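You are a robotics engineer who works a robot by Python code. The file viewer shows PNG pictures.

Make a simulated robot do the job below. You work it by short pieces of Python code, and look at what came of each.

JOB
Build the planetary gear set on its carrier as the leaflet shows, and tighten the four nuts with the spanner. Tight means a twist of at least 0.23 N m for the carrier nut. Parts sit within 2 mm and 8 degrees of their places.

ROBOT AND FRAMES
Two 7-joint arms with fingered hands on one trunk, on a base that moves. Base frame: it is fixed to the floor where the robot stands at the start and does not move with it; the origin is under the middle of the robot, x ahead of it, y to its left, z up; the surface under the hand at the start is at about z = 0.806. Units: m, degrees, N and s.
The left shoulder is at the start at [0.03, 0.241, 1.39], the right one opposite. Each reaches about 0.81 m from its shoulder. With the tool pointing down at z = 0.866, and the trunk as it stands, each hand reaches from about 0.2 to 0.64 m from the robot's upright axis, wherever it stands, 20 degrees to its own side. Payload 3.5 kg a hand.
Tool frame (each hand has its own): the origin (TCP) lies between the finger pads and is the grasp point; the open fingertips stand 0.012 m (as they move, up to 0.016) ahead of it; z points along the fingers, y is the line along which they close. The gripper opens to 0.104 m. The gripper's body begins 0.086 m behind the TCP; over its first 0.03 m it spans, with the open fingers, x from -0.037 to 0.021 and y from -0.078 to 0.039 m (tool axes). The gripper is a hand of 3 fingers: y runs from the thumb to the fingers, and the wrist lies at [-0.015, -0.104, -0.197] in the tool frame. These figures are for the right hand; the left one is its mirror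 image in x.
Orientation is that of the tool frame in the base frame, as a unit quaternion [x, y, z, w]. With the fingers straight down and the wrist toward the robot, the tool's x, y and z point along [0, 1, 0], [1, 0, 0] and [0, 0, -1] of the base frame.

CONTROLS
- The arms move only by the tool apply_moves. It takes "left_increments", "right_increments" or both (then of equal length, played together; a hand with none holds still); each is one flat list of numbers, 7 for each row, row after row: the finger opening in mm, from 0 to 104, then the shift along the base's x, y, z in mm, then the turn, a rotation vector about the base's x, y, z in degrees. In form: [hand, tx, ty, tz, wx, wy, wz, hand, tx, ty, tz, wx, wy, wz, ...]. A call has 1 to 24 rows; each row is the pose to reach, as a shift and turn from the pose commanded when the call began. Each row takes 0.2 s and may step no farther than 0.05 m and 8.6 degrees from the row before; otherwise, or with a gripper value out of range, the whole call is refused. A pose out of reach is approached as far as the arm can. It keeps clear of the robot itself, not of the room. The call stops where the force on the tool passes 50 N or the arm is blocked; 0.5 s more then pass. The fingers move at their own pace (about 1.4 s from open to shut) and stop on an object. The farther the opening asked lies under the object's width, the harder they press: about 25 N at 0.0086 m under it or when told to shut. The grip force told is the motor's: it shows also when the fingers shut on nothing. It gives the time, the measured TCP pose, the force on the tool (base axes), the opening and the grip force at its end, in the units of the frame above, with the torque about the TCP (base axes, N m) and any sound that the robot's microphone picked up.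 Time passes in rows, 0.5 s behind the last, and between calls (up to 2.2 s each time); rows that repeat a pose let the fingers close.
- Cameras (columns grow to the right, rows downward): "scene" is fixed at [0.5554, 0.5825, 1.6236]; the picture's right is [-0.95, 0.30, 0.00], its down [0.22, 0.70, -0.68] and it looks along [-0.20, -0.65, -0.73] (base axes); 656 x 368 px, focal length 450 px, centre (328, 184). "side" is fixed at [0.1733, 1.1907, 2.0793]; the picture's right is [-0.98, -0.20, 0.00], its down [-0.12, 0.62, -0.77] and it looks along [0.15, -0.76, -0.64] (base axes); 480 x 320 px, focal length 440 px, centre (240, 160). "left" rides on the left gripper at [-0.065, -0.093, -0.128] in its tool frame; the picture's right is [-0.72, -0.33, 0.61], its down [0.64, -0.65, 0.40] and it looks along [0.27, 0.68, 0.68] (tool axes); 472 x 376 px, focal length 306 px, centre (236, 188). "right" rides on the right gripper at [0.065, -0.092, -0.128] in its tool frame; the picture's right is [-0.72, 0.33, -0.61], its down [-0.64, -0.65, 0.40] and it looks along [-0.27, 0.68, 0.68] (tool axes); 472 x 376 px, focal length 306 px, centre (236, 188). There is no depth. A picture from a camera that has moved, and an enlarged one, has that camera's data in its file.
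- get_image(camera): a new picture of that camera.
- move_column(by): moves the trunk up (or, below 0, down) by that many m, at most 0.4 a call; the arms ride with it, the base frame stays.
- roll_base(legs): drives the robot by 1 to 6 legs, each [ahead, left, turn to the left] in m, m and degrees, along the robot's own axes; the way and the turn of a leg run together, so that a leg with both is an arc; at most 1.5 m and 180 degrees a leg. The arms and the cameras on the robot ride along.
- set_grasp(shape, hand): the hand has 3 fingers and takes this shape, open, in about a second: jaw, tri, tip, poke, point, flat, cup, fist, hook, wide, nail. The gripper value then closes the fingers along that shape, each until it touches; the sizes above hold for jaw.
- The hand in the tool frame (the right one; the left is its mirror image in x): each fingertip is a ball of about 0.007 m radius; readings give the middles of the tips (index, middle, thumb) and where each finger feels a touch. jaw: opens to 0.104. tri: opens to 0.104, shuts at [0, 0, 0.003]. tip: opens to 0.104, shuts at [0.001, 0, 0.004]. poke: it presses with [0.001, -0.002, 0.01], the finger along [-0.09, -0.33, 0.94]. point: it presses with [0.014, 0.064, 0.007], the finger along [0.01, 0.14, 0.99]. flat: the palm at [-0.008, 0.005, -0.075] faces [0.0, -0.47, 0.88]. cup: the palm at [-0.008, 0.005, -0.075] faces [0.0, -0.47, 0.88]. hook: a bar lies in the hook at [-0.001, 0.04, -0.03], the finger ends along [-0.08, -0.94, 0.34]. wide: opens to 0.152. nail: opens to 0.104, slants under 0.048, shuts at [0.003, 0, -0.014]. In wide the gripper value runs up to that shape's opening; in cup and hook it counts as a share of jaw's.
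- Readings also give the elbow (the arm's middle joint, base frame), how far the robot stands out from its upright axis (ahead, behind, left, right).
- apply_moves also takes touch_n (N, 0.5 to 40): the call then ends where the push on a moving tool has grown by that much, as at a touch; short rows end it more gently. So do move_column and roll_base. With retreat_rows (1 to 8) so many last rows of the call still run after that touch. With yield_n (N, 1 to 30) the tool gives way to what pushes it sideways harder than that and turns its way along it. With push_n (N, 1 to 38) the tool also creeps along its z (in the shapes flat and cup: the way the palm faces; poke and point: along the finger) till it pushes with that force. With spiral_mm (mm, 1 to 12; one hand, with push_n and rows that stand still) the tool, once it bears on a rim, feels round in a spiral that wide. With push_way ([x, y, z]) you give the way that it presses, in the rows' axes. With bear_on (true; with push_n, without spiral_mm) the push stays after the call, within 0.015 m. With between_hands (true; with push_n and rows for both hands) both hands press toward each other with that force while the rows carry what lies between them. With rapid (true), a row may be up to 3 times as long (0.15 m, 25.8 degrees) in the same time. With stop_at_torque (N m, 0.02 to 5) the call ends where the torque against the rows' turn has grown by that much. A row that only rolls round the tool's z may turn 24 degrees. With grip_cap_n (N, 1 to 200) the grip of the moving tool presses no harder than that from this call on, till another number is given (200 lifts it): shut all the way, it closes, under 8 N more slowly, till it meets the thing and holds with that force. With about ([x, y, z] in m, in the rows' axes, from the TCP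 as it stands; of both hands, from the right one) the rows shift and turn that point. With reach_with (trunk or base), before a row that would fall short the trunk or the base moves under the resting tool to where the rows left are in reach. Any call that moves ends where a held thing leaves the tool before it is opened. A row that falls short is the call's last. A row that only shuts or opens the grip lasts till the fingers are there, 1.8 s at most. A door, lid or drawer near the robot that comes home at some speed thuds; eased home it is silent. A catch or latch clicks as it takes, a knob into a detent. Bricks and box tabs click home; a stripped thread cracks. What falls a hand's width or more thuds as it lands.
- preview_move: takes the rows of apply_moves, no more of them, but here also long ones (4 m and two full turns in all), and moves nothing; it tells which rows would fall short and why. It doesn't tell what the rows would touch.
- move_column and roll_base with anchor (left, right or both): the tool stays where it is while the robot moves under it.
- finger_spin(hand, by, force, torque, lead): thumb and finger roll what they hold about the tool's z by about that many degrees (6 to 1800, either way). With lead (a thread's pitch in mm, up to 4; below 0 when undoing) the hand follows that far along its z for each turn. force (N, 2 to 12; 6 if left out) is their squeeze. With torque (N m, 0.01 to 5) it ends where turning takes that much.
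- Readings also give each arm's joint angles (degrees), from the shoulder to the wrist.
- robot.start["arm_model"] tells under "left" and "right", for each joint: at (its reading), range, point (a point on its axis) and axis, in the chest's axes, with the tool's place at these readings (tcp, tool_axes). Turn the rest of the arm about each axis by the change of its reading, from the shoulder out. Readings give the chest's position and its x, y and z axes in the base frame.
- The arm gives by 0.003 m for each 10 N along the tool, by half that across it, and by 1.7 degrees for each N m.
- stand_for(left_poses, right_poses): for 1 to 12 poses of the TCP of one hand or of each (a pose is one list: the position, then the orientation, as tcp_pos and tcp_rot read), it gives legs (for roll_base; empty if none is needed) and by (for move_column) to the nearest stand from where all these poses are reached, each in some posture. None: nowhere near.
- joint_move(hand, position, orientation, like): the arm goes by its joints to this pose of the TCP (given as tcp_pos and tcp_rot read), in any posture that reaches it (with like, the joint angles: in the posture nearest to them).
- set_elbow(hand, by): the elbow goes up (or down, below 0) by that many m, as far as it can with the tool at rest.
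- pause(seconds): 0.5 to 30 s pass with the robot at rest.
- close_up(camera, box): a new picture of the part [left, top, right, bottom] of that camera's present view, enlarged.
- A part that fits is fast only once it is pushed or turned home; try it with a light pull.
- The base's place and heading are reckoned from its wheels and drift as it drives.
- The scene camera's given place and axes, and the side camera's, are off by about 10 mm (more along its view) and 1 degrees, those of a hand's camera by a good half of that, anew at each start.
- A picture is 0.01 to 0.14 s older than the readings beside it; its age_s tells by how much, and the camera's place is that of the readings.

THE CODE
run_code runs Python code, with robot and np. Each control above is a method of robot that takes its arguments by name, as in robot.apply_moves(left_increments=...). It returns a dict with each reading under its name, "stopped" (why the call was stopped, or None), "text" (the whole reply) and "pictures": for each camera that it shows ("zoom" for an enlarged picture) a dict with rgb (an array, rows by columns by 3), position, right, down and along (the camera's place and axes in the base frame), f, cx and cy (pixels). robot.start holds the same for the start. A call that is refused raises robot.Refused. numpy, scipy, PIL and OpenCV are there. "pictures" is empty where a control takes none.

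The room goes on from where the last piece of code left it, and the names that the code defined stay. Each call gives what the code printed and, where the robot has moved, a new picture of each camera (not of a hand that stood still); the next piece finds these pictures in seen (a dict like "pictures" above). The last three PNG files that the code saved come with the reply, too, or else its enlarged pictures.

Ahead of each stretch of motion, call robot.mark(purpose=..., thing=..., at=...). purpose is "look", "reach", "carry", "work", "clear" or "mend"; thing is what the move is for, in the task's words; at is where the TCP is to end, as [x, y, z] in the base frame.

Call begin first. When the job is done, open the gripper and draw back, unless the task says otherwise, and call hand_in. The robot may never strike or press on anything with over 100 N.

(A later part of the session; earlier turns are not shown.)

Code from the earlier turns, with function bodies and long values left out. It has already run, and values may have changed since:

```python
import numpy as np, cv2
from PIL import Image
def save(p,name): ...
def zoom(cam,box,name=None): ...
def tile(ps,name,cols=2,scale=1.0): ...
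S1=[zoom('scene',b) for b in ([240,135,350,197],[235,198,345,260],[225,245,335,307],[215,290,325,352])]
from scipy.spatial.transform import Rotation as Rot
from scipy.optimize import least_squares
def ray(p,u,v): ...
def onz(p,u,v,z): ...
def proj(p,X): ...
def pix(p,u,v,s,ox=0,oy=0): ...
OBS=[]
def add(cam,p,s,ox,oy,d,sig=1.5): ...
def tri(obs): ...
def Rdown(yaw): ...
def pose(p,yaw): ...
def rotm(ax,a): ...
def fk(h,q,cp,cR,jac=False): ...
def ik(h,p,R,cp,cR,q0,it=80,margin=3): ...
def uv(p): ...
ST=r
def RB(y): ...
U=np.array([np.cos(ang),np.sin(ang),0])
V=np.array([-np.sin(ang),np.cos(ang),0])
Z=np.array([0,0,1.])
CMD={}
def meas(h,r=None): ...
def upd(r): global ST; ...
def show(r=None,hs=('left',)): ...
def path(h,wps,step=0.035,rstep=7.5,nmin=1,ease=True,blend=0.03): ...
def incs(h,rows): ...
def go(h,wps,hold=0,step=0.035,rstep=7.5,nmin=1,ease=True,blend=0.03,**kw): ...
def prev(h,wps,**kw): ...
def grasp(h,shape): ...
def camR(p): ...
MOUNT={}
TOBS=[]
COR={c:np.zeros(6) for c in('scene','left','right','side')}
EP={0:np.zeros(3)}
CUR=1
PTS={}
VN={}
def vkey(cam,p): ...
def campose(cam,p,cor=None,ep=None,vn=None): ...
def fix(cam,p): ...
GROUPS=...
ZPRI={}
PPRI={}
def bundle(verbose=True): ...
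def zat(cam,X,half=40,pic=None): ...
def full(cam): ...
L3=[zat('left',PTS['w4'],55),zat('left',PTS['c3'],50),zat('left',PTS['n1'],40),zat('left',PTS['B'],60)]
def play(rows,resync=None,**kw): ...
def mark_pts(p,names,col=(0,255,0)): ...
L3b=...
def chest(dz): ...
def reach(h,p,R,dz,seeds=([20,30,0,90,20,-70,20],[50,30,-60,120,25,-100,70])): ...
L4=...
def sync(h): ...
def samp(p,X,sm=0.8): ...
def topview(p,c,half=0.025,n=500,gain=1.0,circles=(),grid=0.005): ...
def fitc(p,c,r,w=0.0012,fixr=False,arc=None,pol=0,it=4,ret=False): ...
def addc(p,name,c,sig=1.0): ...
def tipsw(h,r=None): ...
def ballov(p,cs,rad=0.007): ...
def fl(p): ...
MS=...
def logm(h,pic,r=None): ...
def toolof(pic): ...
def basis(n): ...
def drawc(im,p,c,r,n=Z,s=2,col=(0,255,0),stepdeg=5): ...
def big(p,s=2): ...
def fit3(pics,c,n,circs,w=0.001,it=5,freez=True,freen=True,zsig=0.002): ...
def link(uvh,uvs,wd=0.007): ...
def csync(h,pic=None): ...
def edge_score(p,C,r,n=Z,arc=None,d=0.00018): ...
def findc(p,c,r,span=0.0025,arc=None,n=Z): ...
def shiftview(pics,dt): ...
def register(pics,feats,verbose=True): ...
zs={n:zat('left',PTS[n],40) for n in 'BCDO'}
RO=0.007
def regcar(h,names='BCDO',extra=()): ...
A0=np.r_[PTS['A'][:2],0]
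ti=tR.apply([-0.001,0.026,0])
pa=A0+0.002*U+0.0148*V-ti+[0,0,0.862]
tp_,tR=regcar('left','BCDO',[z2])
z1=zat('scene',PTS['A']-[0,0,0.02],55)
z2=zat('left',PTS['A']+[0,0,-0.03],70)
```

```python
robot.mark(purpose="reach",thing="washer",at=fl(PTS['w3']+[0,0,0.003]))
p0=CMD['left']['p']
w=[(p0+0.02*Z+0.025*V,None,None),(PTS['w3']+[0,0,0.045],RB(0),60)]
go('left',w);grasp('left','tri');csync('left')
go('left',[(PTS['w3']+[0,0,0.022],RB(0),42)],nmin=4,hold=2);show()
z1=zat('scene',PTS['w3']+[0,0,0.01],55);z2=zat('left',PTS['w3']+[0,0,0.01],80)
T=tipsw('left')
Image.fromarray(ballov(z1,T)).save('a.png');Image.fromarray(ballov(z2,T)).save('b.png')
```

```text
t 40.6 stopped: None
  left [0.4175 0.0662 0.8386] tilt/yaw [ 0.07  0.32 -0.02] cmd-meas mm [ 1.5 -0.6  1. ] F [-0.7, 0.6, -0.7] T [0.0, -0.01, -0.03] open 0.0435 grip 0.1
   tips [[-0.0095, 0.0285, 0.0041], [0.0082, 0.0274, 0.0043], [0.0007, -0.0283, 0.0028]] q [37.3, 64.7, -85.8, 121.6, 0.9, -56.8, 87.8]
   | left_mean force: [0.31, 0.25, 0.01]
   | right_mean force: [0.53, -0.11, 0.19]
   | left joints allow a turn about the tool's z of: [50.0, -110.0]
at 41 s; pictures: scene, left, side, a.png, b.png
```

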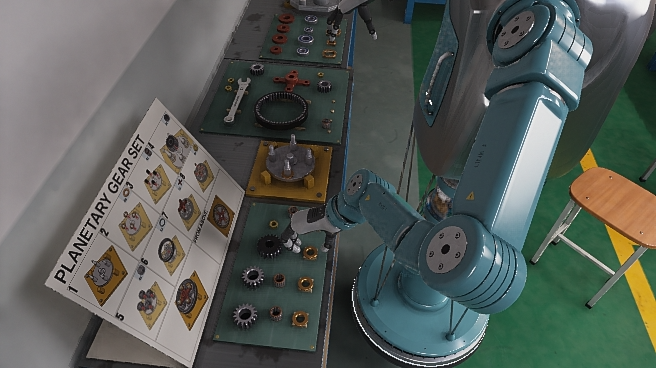

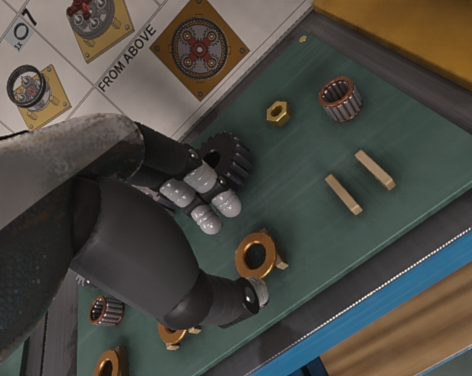

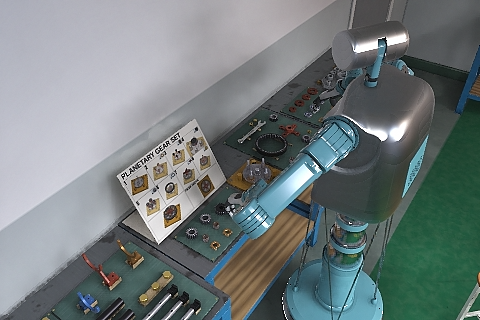

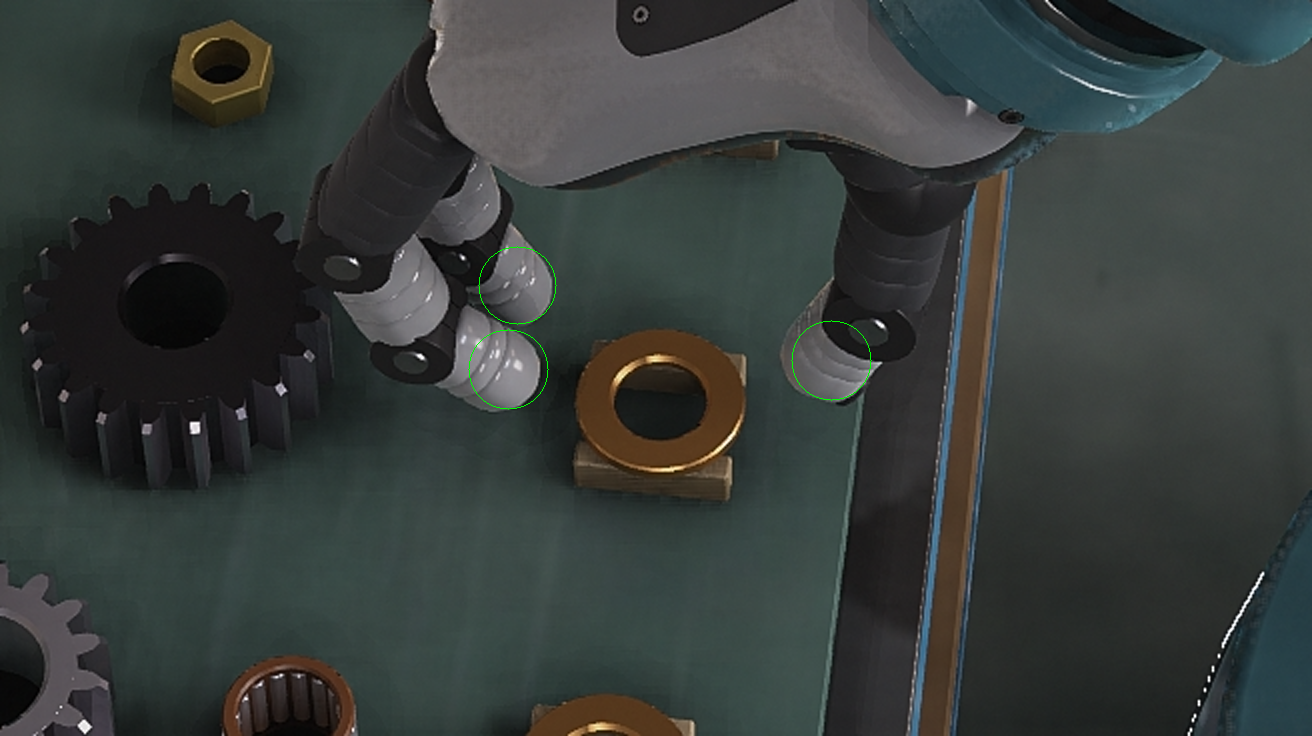

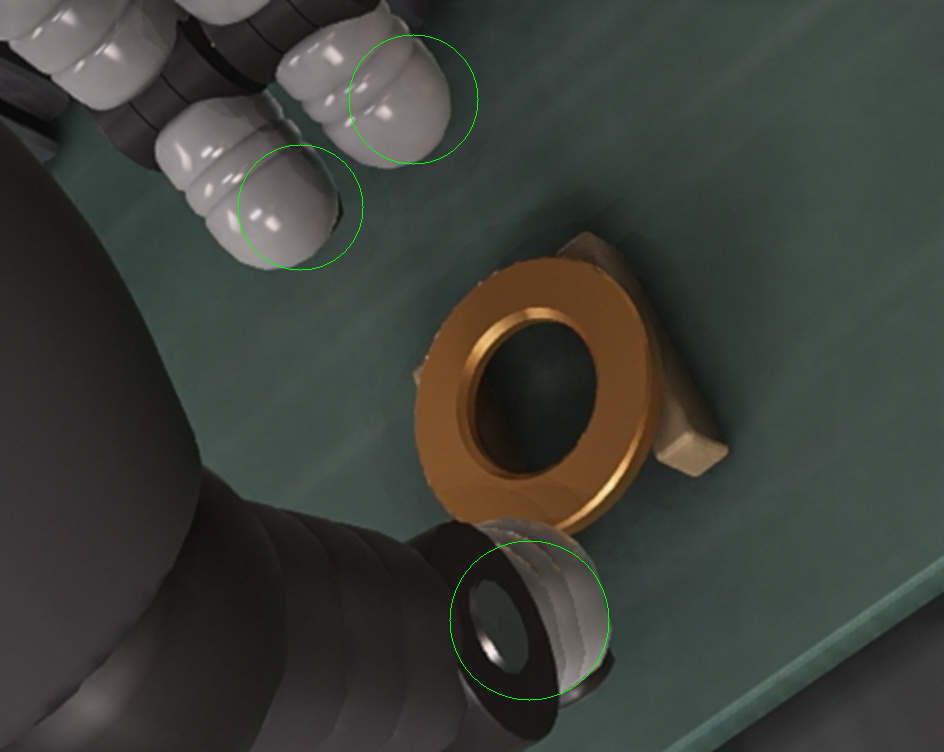

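```python
def tipov(p,h,r=None,rad=(0.007,0.007,0.0082)):
    tp,tR=toolof(p);T=tp+tR.apply(np.array((r or ST)[h+'_fingertips']));im=big(p);q=fix(p['cam'],p)
    for c,ra in zip(T,rad):
        u,v=proj(q,c)[0];d=(c-q['position'])@q['along'];cv2.circle(im,(int(u*2),int(v*2)),int(2*ra*p['f']/d),(0,255,0),1)
    return im
logm('left',z2)
for n,p in(('w3',z1),('w3',S1[2]),('w2',S1[2]),('w1',S1[3])):
    c,nn,q=fit3([p],PTS[n],Z,[(0.0149,-0.0005,[(170,370)],0),(0.0085,-0.0006,[(40,130)],0)],freez=False,freen=False,w=0.001);print(n,PTS[n],c,q)
zc=zat('left',PTS['c3'],45);zd=zat('left',PTS['dotL_fr'],40);zn=zat('left',PTS['n1'],40)
print(fitc(L3b[5],PTS['dotL_fr'],0.003),fitc(L3[1],PTS['c3']-[0,0,0.0005],0.0108,arc=(-50,130),w=0.0008))
register([z2,zc,zd,zn],[(z2,PTS['w3']-[0,0,0.0005],0.0149,(-60,150)),(zc,PTS['c3']-[0,0,0.0005],0.0108,(-50,130)),(zd,PTS['dotL_fr'],0.003)])
tp_,tR=toolof(z2);print(tp_,CMD['left']['p'],'washer in tool',tR.inv().apply(PTS['w3']-tp_))
Image.fromarray(tipov(z2,'left')).save('b.png')
T=tp_+tR.apply(np.array(ST['left_fingertips']));Image.fromarray(ballov(z1,T)).save('a.png')
```

```text
w3 [0.419  0.0656 0.8176] [0.419  0.0652 0.8176] 0.45
w3 [0.419  0.0656 0.8176] [0.419  0.0651 0.8176] 0.52
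w2 [0.4493 0.1342 0.8176] [0.4492 0.1341 0.8176] 0.54
w1 [0.4797 0.2031 0.8176] [0.4795 0.203  0.8176] 0.55
(array([ 0.5047, -0.1074,  0.8068]), np.float64(0.003174018187326563), np.float64(0.92)) (array([ 0.4259, -0.0493,  0.8252]), np.float64(0.011156609208396288), np.float64(0.85))
Traceback (most recent call last):
  File "code36", line 12, in <module>
    register([z2,zc,zd,zn],[(z2,PTS['w3']-[0,0,0.0005],0.0149,(-60,150)),(zc,PTS['c3']-[0,0,0.0005],0.0108,(-50,130)),(zd,PTS['dotL_fr'],0.003)])
    ~~~~~~~~^^^^^^^^^^^^^^^^^^^^^^^^^^^^^^^^^^^^^^^^^^^^^^^^^^^^^^^^^^^^^^^^^^^^^^^^^^^^^^^^^^^^^^^^^^^^^^^^^^^^^^^^^^^^^^^^^^^^^^^^^^^^^^^^^^^^^
  File "code28", line 17, in register
    c1,s=findc(p,c,r,arc=arc);c2,r2,q=fitc(p,c1,r,w=0.0005,fixr=True,arc=arc)
         ~~~~~^^^^^^^^^^^^^^^
  File "code28", line 9, in findc
    s=edge_score(p,C,r,n,arc);return C[s.argmax()],s.max()
  File "code28", line 4, in edge_score
    a,b=basis(n);th=np.radians(np.arange(0,360,9.) if arc is None else np.concatenate([np.arange(x,y,9.) for x,y in arc]));D=np.cos(th)[:,None]*a+np.sin(th)[:,None]*b
                                                                                                             ^^^
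TypeError: cannot unpack non-iterable int object
at 41 s; pictures: 168_zoom.png, 169_zoom.png, 170_zoom.png
```

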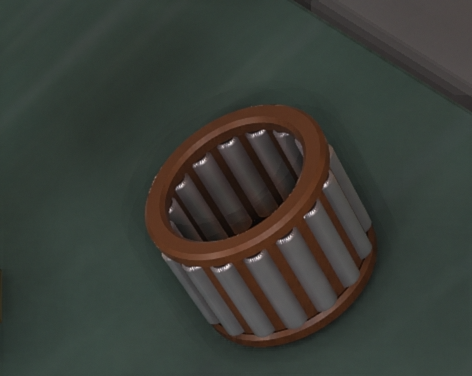

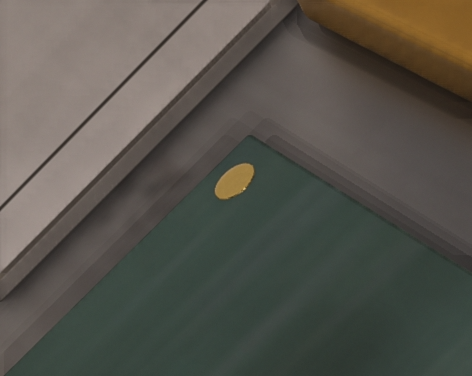

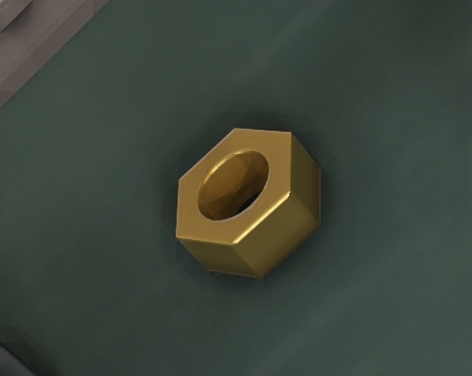

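```python
register([z2,zc,zd,zn],[(z2,PTS['w3']-[0,0,0.0005],0.0149,[(-60,150)]),(zc,PTS['c3']-[0,0,0.0005],0.0111,[(-50,130)]),(zd,PTS['dotL_fr'],0.00315)])
tp_,tR=toolof(z2);print(tp_,CMD['left']['p'],'washer in tool',tR.inv().apply(PTS['w3']-tp_),MOUNT['left'][0],len(MS['left']))
Image.fromarray(tipov(z2,'left')).save('b.png')
T=tp_+tR.apply(np.array(ST['left_fingertips']));Image.fromarray(ballov(z1,T)).save('a.png')
```

```text
view shift mm [-0.51 -0.14 -0.17] resid mm [-0.17  0.    0.71 -0.03 -0.01  0.03] [np.float64(0.63), np.float64(0.87), np.float64(0.78)]
[0.417  0.0667 0.8381] [0.419  0.0656 0.8396] washer in tool [-0.0003  0.0025  0.0205] [-0.0654 -0.092  -0.1296] 14
at 41 s; pictures: b.png, a.png
```

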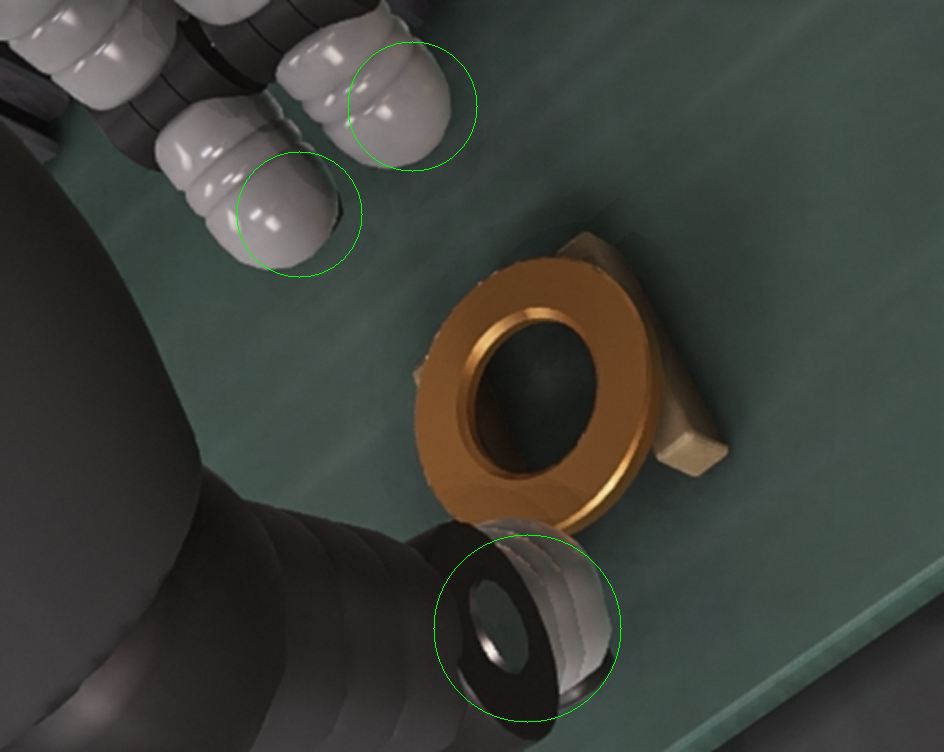

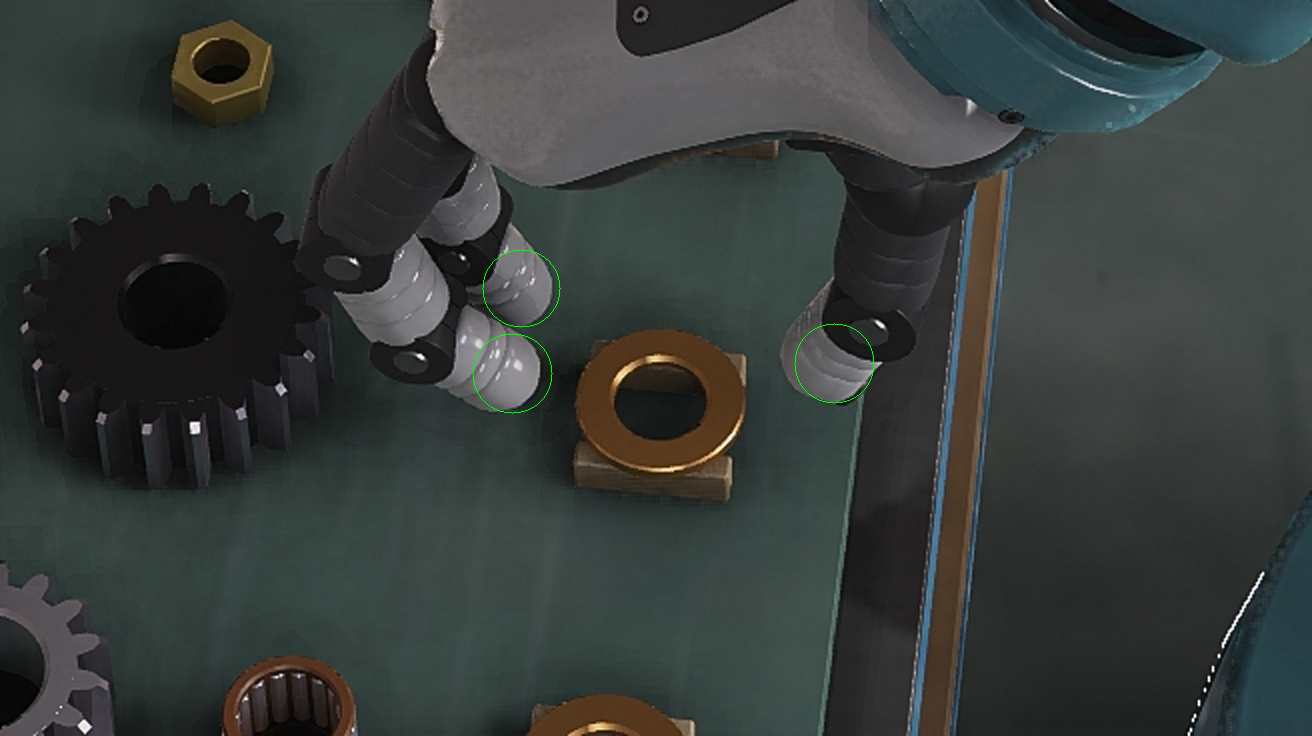

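```python
SOBS=[]
o1=[o for o in OBS if o[4] in('ti1','tt1')];OBS[:]=[o for o in OBS if o[4] not in('ti1','tt1')];PPRI.clear()
SOBS.append((o1[0][1],o1[0][2],o1[0][3],L4[0],np.array([0.0003,0.0294,0.0035]),0.0008))
SOBS.append((o1[1][1],o1[1][2],o1[1][3],L4[0],np.array([-0.0002,-0.0296,0.0026]),0.001))
tp=np.array(ST['left_fingertips'])
for (u,v),t_,sg in zip(((515,287),(503,372),(825,357)),tp,(.0008,.0008,.001)): SOBS.append((z1,u/2,v/2,z2,t_,sg))
TOBS[:]=TOBS[:2]
TOBS.append(('left',z2,388/2,105/2,tp[0],0.0008));TOBS.append(('left',z2,276/2,207/2,tp[1],0.0008))
def addf(p,name,c,r,arc=None,sig=1.0):
    c1,s=findc(p,c,r,arc=arc);c2,r2,q=fitc(p,c1,r,w=0.0005,fixr=True,arc=arc)
    if q>0.35: addc(p,name,c2+(PTS[name][2]-c[2])*Z,sig)
    else: print('weak',name,q)
addf(z2,'w3',PTS['w3']-[0,0,0.0005],0.0149,[(-60,150)]);addf(zc,'c3',PTS['c3']-[0,0,0.0005],0.0111,[(-50,130)]);addf(zd,'dotL_fr',PTS['dotL_fr'],0.00315)
OBS.append(('left',zn,234,185,'n1',1.5))
for n in 'BCD': addf(zs[n],n,PTS[n],0.00398)
addf(zs['O'],'O',PTS['O'],RO)
VSIG=np.r_[.0007,.0007,.0007,.001,.001,.001]
import inspect
def bundle(verbose=True):
    names=sorted(set(o[4] for o in OBS));views=sorted(set(vkey(o[0],o[1]) for o in OBS if o[0] in('left','right')))
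    cams=['scene','left','right'];eps=sorted(EP)
    X0=[]
    for n in names:
        if n in PTS: X0.append(PTS[n]);continue
        ob=[o for o in OBS if o[4]==n]
        X0.append(tri([(fix(o[0],o[1]),o[2],o[3]) for o in ob])[0] if len(set(vkey(o[0],o[1]) for o in ob))>1 else onz(fix(ob[0][0],ob[0][1]),ob[0][2],ob[0][3],0.825))
    x0=np.r_[np.concatenate([COR[c] for c in cams]),np.concatenate([EP[e] for e in eps]),np.zeros(6*len(views)),np.ravel(X0)]
    ni={n:i for i,n in enumerate(names)};vi={v:i for i,v in enumerate(views)}
    keys=[vkey(o[0],o[1]) for o in OBS];first={}
    for k,o in zip(keys,OBS): first.setdefault(k,o)
    kl=list(first);kidx=np.array([kl.index(k) for k in keys]);pidx=np.array([ni[o[4]] for o in OBS])
    nrm=np.array([[(o[2]-o[1]['cx'])/o[1]['f'],(o[3]-o[1]['cy'])/o[1]['f']] for o in OBS]);wt=np.array([o[1]['f']/o[5] for o in OBS])
    vmean=np.array([np.r_[first[v][1].get('pos0',first[v][1]['position'])-first[v][1]['position'],0,0,0] for v in views])
    def unpack(x):
        cor={c:x[6*i:6*i+6] for i,c in enumerate(cams)};k=18
        ep={e:x[k+3*i:k+3*i+3] for i,e in enumerate(eps)};k+=3*len(eps)
        vn=x[k:k+6*len(views)].reshape(-1,6);k+=6*len(views)
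        return cor,ep,vn,x[k:].reshape(-1,3)
    def res(x):
        cor,ep,vn,X=unpack(x)
        po=[campose(first[k][0],first[k][1],cor[first[k][0]],ep,vn[vi[k]] if k in vi else None) for k in kl]
        T=np.array([a for a,b in po])[kidx];Rm=np.array([b for a,b in po])[kidx]
        c=np.einsum('nij,ni->nj',Rm,X[pidx]-T);r=[((c[:,:2]/c[:,2:]-nrm)*wt[:,None]).ravel()]
        for cam,p,u,v,tp,sg in TOBS:
            t,R=MOUNT[cam];t=t+R@cor[cam][:3];R=R@Rot.from_rotvec(cor[cam][3:]).as_matrix();c=R.T@(tp-t)
            r.append((c[:2]-c[2]*np.array([(u-p['cx'])/p['f'],(v-p['cy'])/p['f']]))/sg)
        for p,u,v,hp,tp,sg in SOBS:
            cam=hp['cam'];t,R=campose(cam,hp,np.zeros(6),ep,vn[vi[vkey(cam,hp)]]);mt,mR=MOUNT[cam];W=t+R@mR.T@(tp-mt)
            t,R=campose('scene',p,cor['scene']);c=R.T@(W-t);r.append((c[:2]-c[2]*np.array([(u-p['cx'])/p['f'],(v-p['cy'])/p['f']]))/sg)
        r.append(cor['scene']/np.r_[.012,.012,.02,.02,.02,.02])
        for c in('left','right'): r.append(cor[c]/np.r_[.004,.004,.006,.008,.008,.008])
        for e in eps: r.append(ep[e]/[.005,.005,.01])
        r.append(((vn-vmean)/VSIG).ravel())
        for g in GROUPS:
            z=np.array([X[ni[n],2] for n in g if n in ni])
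            if len(z): r.append((z-z.mean())/0.0001)
        r.append((X[:,2]-0.83)/0.1)
        for n,(z,sg) in ZPRI.items(): r.append([(X[ni[n],2]-z)/sg])
        for n,(pp,sg) in PPRI.items(): r.append((X[ni[n]]-pp)/sg)
        r.append((np.mean([X[ni[n],:2] for n in'ABCD'],0)-X[ni['O'],:2])/0.00005)
        r.append([(np.linalg.norm(X[ni[n],:2]-X[ni['O'],:2])-0.045)/0.00005 for n in'ABCD'])
        r.append([(np.linalg.norm(X[ni[a],:2]-X[ni[b],:2])-0.045*2**.5)/0.00005 for a,b in('AB','BD','DC','CA')])
        return np.concatenate(r)
    s=least_squares(res,x0,x_scale=1e-3,loss='soft_l1',f_scale=2.0,max_nfev=30)
    cor,ep,vn,X=unpack(s.x);cov=np.linalg.inv(s.jac.T@s.jac);sd=np.sqrt(np.diag(cov))
    COR.update({c:cor[c].copy() for c in cor});EP.update(ep);VN.update({v:vn[vi[v]].copy() for v in views});PTS.update({n:X[ni[n]].copy() for n in names})
    ra=res(s.x);rr=ra[:2*len(OBS)].reshape(-1,2)
    print('rms',np.sqrt((rr**2).mean()).round(2),'big:',[(o[0],o[4],e.round(1)) for o,e in zip(OBS,rr) if np.linalg.norm(e)>2])
    print('tip res',ra[2*len(OBS):2*len(OBS)+2*len(TOBS)+2*len(SOBS)].round(1))
    for i,c in enumerate(cams): print(c,(cor[c][:3]*1e3).round(1),np.degrees(cor[c][3:]).round(2),'sd',(sd[6*i:6*i+3]*1e3).round(1),np.degrees(sd[6*i+3:6*i+6]).round(2))
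    print('ep',ep,'view noise max',(np.abs(vn[:,:3]).max()*1e3).round(2),np.degrees(np.abs(vn[:,3:]).max()).round(2))
    if verbose:
        sdX=sd[-3*len(names):].reshape(-1,3)
        for n in names:
            if verbose is True or n in verbose: print(n,PTS[n],(sdX[ni[n]]*1e3).round(1))
ZPRI['dotL_nr']=(0.8066,0.0008)
bundle(['A','B','C','D','O','w1','w2','w3','c3','dotL_nr'])
def vpic(p):
    q=dict(p);t,R=campose(p['cam'],p,np.zeros(6),EP,VN[vkey(p['cam'],p)]);q.update(position=t,right=R[:,0],down=R[:,1],along=R[:,2],epoch=CUR);return q
z2v=vpic(z2);tp_,tR=toolof(z2v);print(tp_,CMD['left']['p'],'washer in tool',tR.inv().apply(PTS['w3']-tp_))
Image.fromarray(tipov(z2v,'left')).save('b.png')
T=tp_+tR.apply(np.array(ST['left_fingertips']));Image.fromarray(ballov(z1,T)).save('a.png')
```

```text
rms 0.4 big: []
tip res [-1.6 -1.  -0.3  0.1  1.4 -0.4  1.4  0.4 -0.6  0.8 -0.3 -0.4  0.   0.1  0.8 -0.   0.8  0.9]
scene [-14.4   8.3   3.7] [-0.13  1.47 -0.62] sd [2.8 2.2 2.6] [0.12 0.16 0.13]
left [ 3.6  0.5 -6. ] [ 0.19  0.26 -0.27] sd [0.6 0.5 0.7] [0.11 0.13 0.12]
right [-1.8  3.5 -1.8] [ 0.32 -0.09 -0.19] sd [1.6 1.3 1.5] [0.18 0.17 0.16]
ep {0: array([ 0.0001,  0.0001, -0.0065])} view noise max 0.86 0.04
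A [ 0.4103 -0.1502  0.8815] [0.6 0.5 0.6]
B [ 0.4333 -0.2096  0.8815] [0.7 0.5 0.6]
C [ 0.351  -0.1732  0.8815] [0.6 0.5 0.6]
D [ 0.374  -0.2326  0.8815] [0.7 0.5 0.6]
O [ 0.3922 -0.1914  0.8565] [0.6 0.5 0.6]
c3 [ 0.425  -0.0493  0.8251] [0.6 0.5 0.6]
dotL_nr [ 0.3429 -0.036   0.806 ] [0.6 0.6 0.6]
w1 [0.4793 0.2025 0.8167] [1.  0.9 0.7]
w2 [0.4487 0.1338 0.8167] [0.9 0.9 0.7]
w3 [0.4182 0.0651 0.8167] [0.7 0.6 0.7]
[0.4173 0.0666 0.8383] [0.419  0.0656 0.8396] washer in tool [-0.001   0.0015  0.0216]
at 41 s; pictures: b.png, a.png
```

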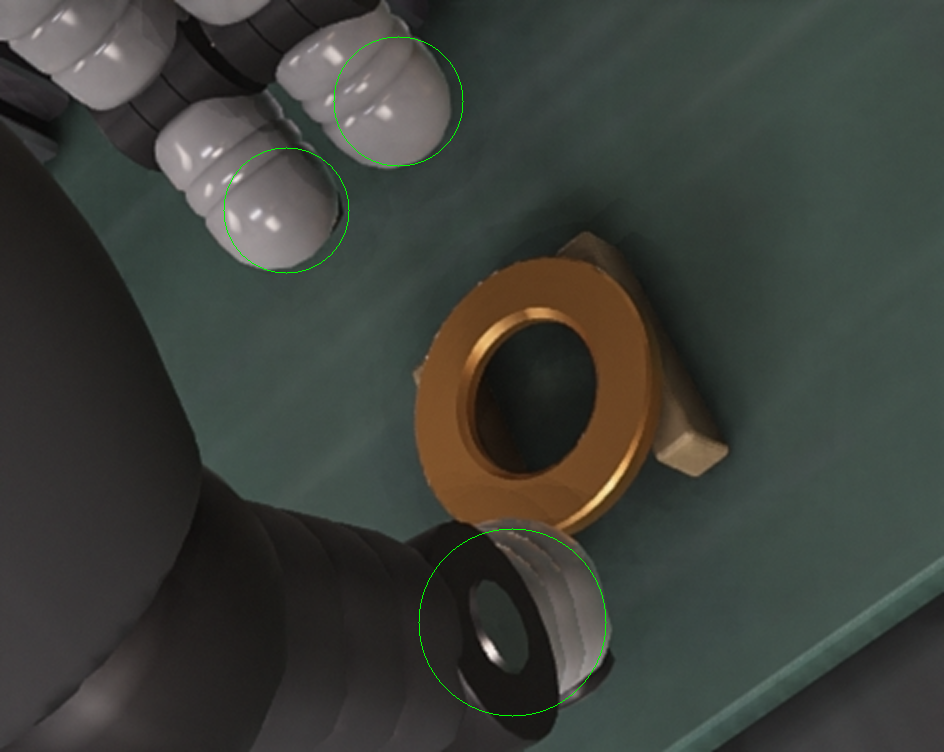

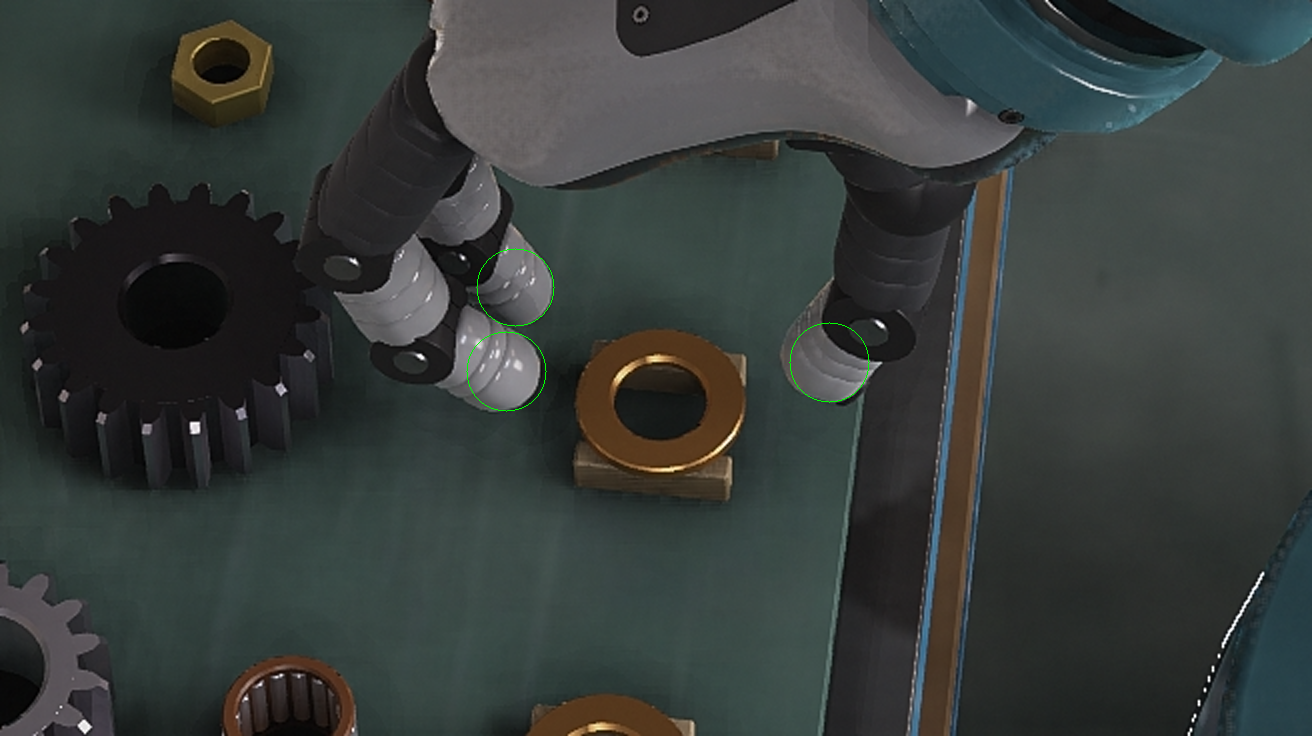

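```python
ZM=0.8056;ZD=0.836;ZS=0.859;ZT=0.8815
CMD['left'].update(p=tp_.copy(),R=tR)
tgt=np.r_[(PTS['w3']-RB(0).apply([-0.0003,0.0014,0]))[:2],0.8193]
robot.mark(purpose="reach",thing="washer",at=fl(tgt))
go('left',[(tgt,RB(0),37)],step=0.008)
go('left',[(None,None,0)],grip_cap_n=3);show()
z1=zat('scene',PTS['w3'],55);z2=zat('left',PTS['w3'],70)
tile([big(z1,3)[250:850,650:1350],big(z2)[100:700,150:850]],'a.png')
```

```text
t 42.9 stopped: None
  left [0.418  0.0638 0.8206] tilt/yaw [-0.44  0.26 -0.02] cmd-meas mm [-0.9  2.2 -1.3] F [0.4, 0.2, 0.1] T [0.01, -0.01, -0.01] open 0.024 grip 3.0
   tips [[-0.0089, 0.0196, 0.0042], [0.0089, 0.0203, 0.0044], [0.0003, -0.0201, 0.0022]] q [35.5, 62.8, -85.8, 117.8, -1.5, -54.5, 89.3]
   | left_mean force: [0.24, -0.09, 0.22]
   | left_touch: [[-0.0068, 0.0155, 0.005], [0.0072, 0.0148, 0.0051], [-0.0002, -0.0135, 0.0042]]
   | right_mean force: [-0.29, 0.16, -0.07]
   | left joints allow a turn about the tool's z of: [60.0, -110.0]
at 43 s; pictures: scene, left, side, a.png
```

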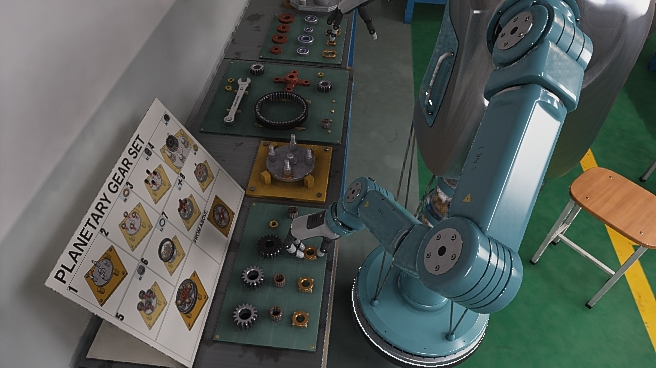

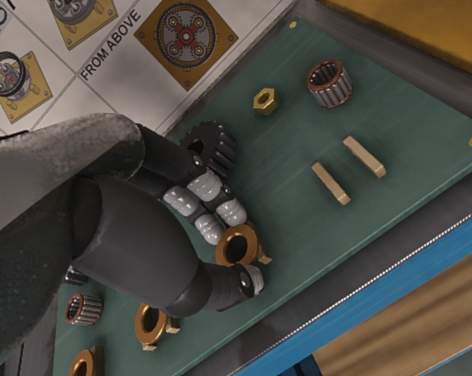

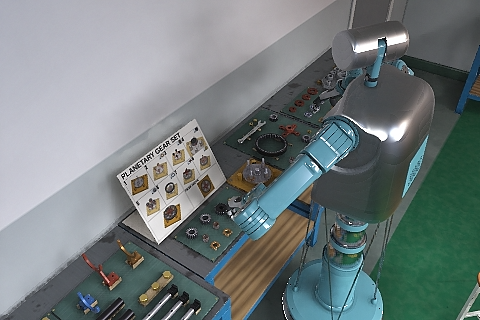

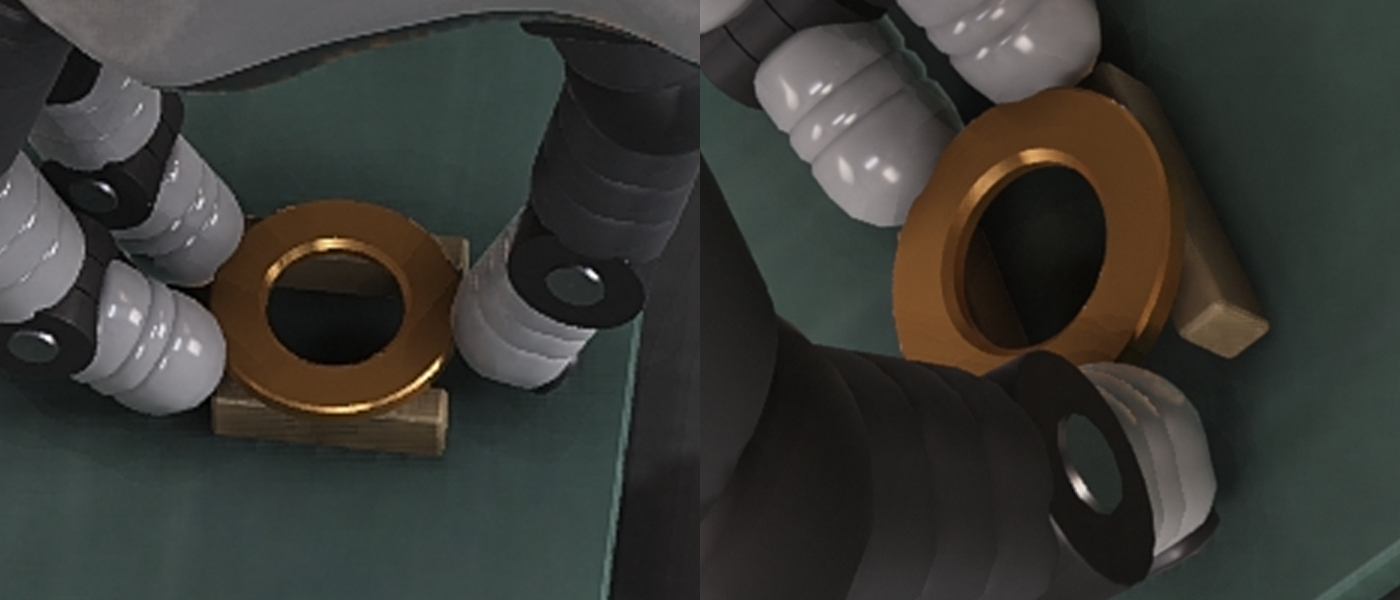

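```python
csync('left',z2)
offw=np.array([0.0002,0.0012,0.0036])
def carry(h,tgt,R,zup,hover=0.02,lift=0.02,step=0.03,check=True,g=None,**kw):
    p0=CMD[h]['p'];d=tgt-p0;L=np.linalg.norm(d[:2]);f=min(0.3,0.04/L)
    w=[(p0+[0,0,lift],None,None),(np.r_[p0[:2]+d[:2]*f,zup],Rot.from_rotvec((R*CMD[h]['R'].inv()).as_rotvec()*f)*CMD[h]['R'],None),(np.r_[tgt[:2],max(zup,tgt[2]+0.004)],R,g),(tgt,R,g)]
    if check and 'every row' not in robot.preview_move(**{h+'_increments':incs(h,(lambda r:[r[int(i)] for i in np.linspace(0,len(r)-1,min(24,len(r)))])(path(h,w,step=step,blend=0.015)))})['text']:
        prev(h,w,step=step,blend=0.015);raise RuntimeError('not in reach')
    return go(h,w,step=step,blend=0.015,**kw)
pin='D'
tgt=np.r_[PTS[pin][:2],ZT+0.001]-RB(0).apply(offw)
robot.mark(purpose="carry",thing="washer",at=fl(tgt+[0,0,-0.036]))
carry('left',tgt,RB(0),0.908);show()
def wfit(pin,names):
    global z1,z2,tp_,tR
    z1=zat('scene',PTS[pin],55);z2=zat('left',PTS[pin],70)
    tp_,tR=regcar('left',names,[z2])
    c0=tp_+tR.apply(offw)
    WH=[(0.0149,-0.0005,[(-100,-30),(35,130)],0,0),(0.0085,-0.0006,[(200,290)],0,0)];WS=[(0.0149,-0.0005,[(200,330)],0,1),(0.0085,-0.0006,[(50,150)],0,1)]
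    for pics,cs in(([z2],WH),([z2,z1],WH+WS)):
        c,n,q=fit3(pics,c0,Z,cs,w=0.0012);print(c,n,q,'tool',tR.inv().apply(c-tp_),'off pin u,v',((c-PTS[pin])@U*1e3).round(2),((c-PTS[pin])@V*1e3).round(2));c0=c
    a=big(z1,4);drawc(a,z1,PTS[pin],0.004,s=4);drawc(a,z1,c-0.0005*n,0.0149,n,s=4);drawc(a,z1,c-0.0006*n,0.0085,n,s=4)
    b=big(z2);drawc(b,z2,PTS[pin],0.004);drawc(b,z2,np.r_[PTS[pin][:2],ZS-0.0013],0.0079);drawc(b,z2,c-0.0005*n,0.0149,n);drawc(b,z2,c-0.0006*n,0.0085,n)
    tile([a[440:1040,960:1660],b[80:680,150:850]],'a.png');return c,n
Image.fromarray(big(zat('scene',PTS[pin],55))).save('b.png')
c,n=wfit(pin,'BCO')
```

```text
t 43.9 stopped: stopped in row 3 (left hand): the held thing left the tool; the commanded pose is now the measured one
  left [0.4191 0.0605 0.8483] tilt/yaw [-0.5   0.36 -0.02] cmd-meas mm [0. 0. 0.] F [0.1, -0.4, -0.4] T [-0.02, 0.02, 0.01] open 0.0117 grip 0.0
   tips [[-0.0095, 0.0129, 0.0037], [0.0092, 0.0135, 0.0041], [-0.0007, -0.0124, 0.0021]] q [36.7, 64.5, -83.7, 122.9, 2.2, -58.0, 86.4]
   | left joints allow a turn about the tool's z of: [50.0, -110.0]
   | stopped in row 3 (left hand): the held thing left the tool; the commanded pose is now the measured one
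numpy/_core/fromnumeric.py:3860: RuntimeWarning: Mean of empty slice.
  return _methods._mean(a, axis=axis, dtype=dtype,
numpy/_core/_methods.py:144: RuntimeWarning: invalid value encountered in scalar divide
  ret = ret.dtype.type(ret / rcount)
weak [ 0.4333 -0.2096  0.8815] 0.0
weak [ 0.351  -0.1732  0.8815] 0.0
weak [ 0.3922 -0.1914  0.8565] 0.0
view shift mm [0. 0. 0.] resid mm [] []
true tcp [0.4188 0.059  0.8477] cmd-true mm [0.34 1.46 0.56]
code25:44: RuntimeWarning: invalid value encountered in scalar divide
  return c,n,round((rs<0.00012).sum()/sum(d[4] for d in data),2)
[0.4199 0.0587 0.8441] [0. 0. 1.] nan tool [0.0002 0.0012 0.0036] off pin u,v -76.03 284.91
[0.4199 0.0587 0.8441] [0. 0. 1.] nan tool [0.0002 0.0012 0.0036] off pin u,v -76.03 284.91
at 44 s; pictures: scene, left, side, b.png, a.png
```

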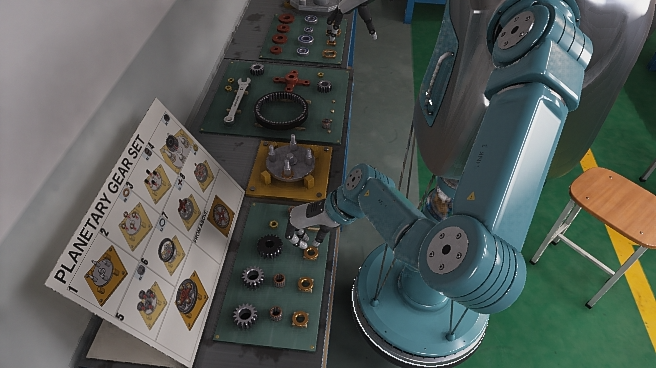

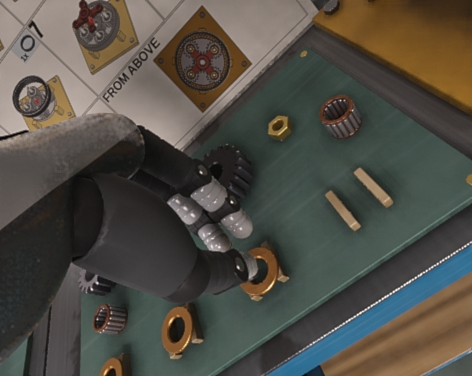

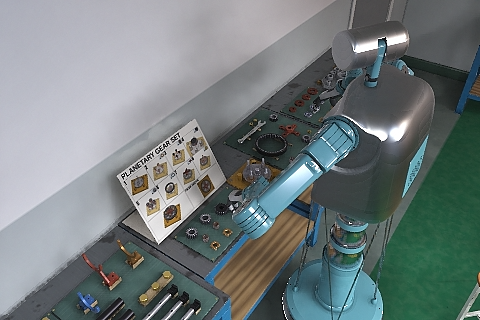

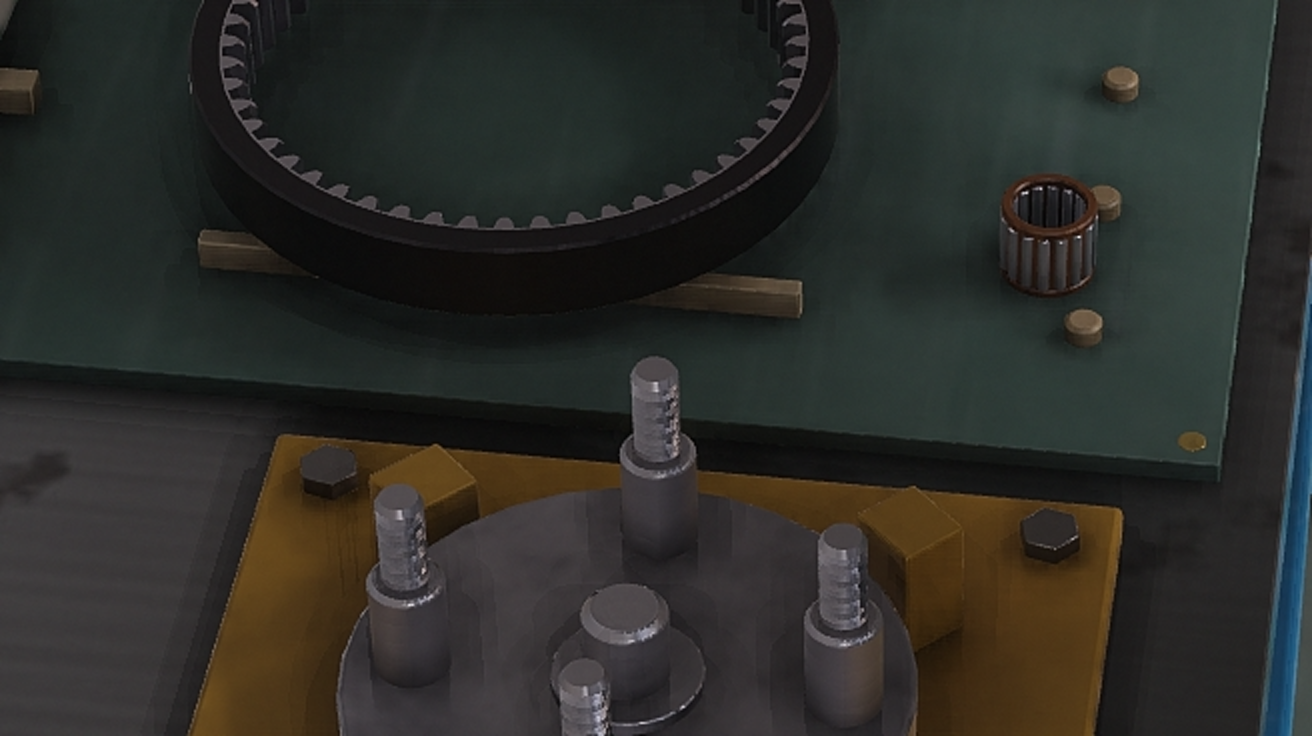

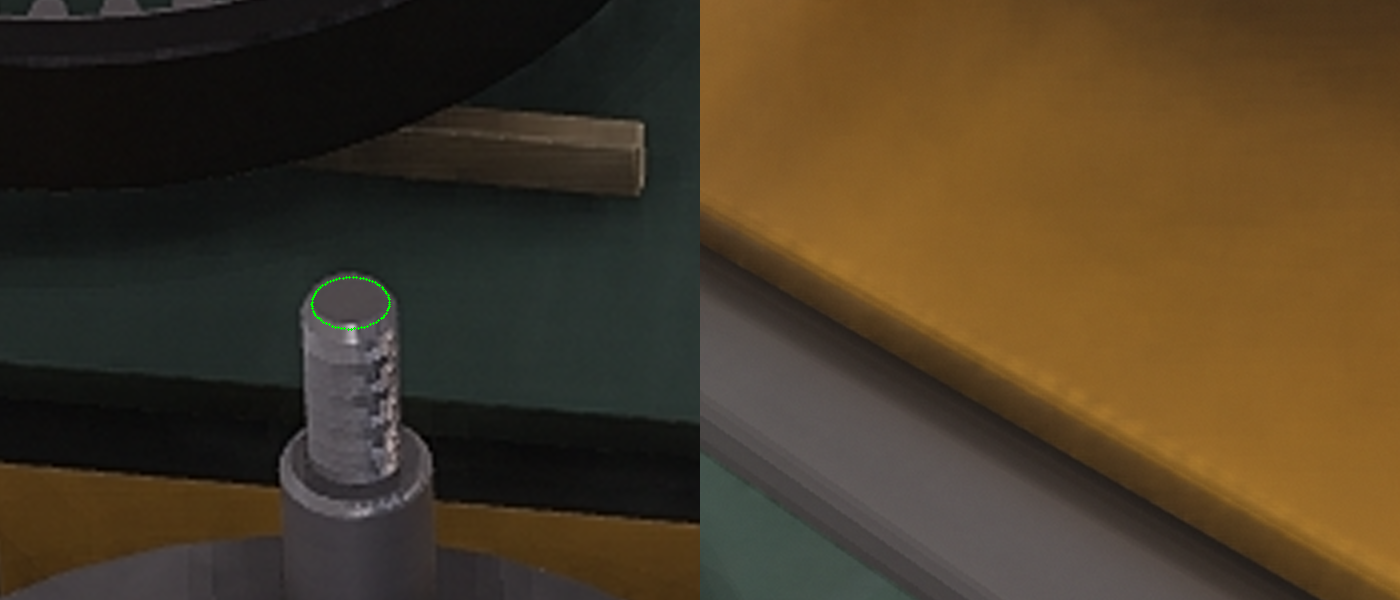

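```python
zs3=zat('scene',PTS['w3'],55)
def wscene(n,p):
    c,s=findc(p,PTS[n]-[0,0,0.0005],0.0149,arc=[(170,370)],span=0.004)
    c,nn,q=fit3([p],c+[0,0,0.0005],Z,[(0.0149,-0.0005,[(170,370)],0),(0.0085,-0.0006,[(40,130)],0)],freez=False,freen=False,w=0.0006);return c,q
c,q=wscene('w3',zs3);print(c,q,PTS['w3'])
a=big(zs3,3);drawc(a,zs3,c-0.0005*Z,0.0149,s=3)
W3=c.copy()
robot.mark(purpose="mend",thing="washer",at=fl(np.r_[W3[:2],0.807]))
grasp('left','nail');csync('left')
offn=np.array([-0.0015,-0.0005,-0.0098])
tgt=W3-RB(0).apply(offn)
go('left',[(tgt+[0,0,0.014],RB(0),40)],nmin=5,hold=2);show()
z1=zat('scene',W3,55);z2=zat('left',W3,70)
tile([a[250:850,650:1350],big(z2)[100:700,150:850]],'a.png')
```

```text
[0.4169 0.0659 0.8167] 0.56 [0.4182 0.0651 0.8167]
t 47.1 stopped: None
  left [0.416  0.0655 0.8191] tilt/yaw [-0.16  0.03 -0.02] cmd-meas mm [2.  1.6 1.8] F [0.0, 0.6, 0.2] T [-0.03, -0.01, 0.02] open 0.0403 grip 0.1
   tips [[-0.0016, 0.0262, -0.0142], [0.0093, -0.0044, -0.0462], [-0.0014, -0.0281, -0.0146]] q [33.5, 62.8, -84.0, 117.9, -2.3, -54.8, 88.7]
   | left_mean force: [-0.21, 0.35, -0.35]
   | right_mean force: [0.24, -0.19, 0.23]
   | left joints allow a turn about the tool's z of: [60.0, -110.0]
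at 47 s; pictures: scene, left, side, a.png
```

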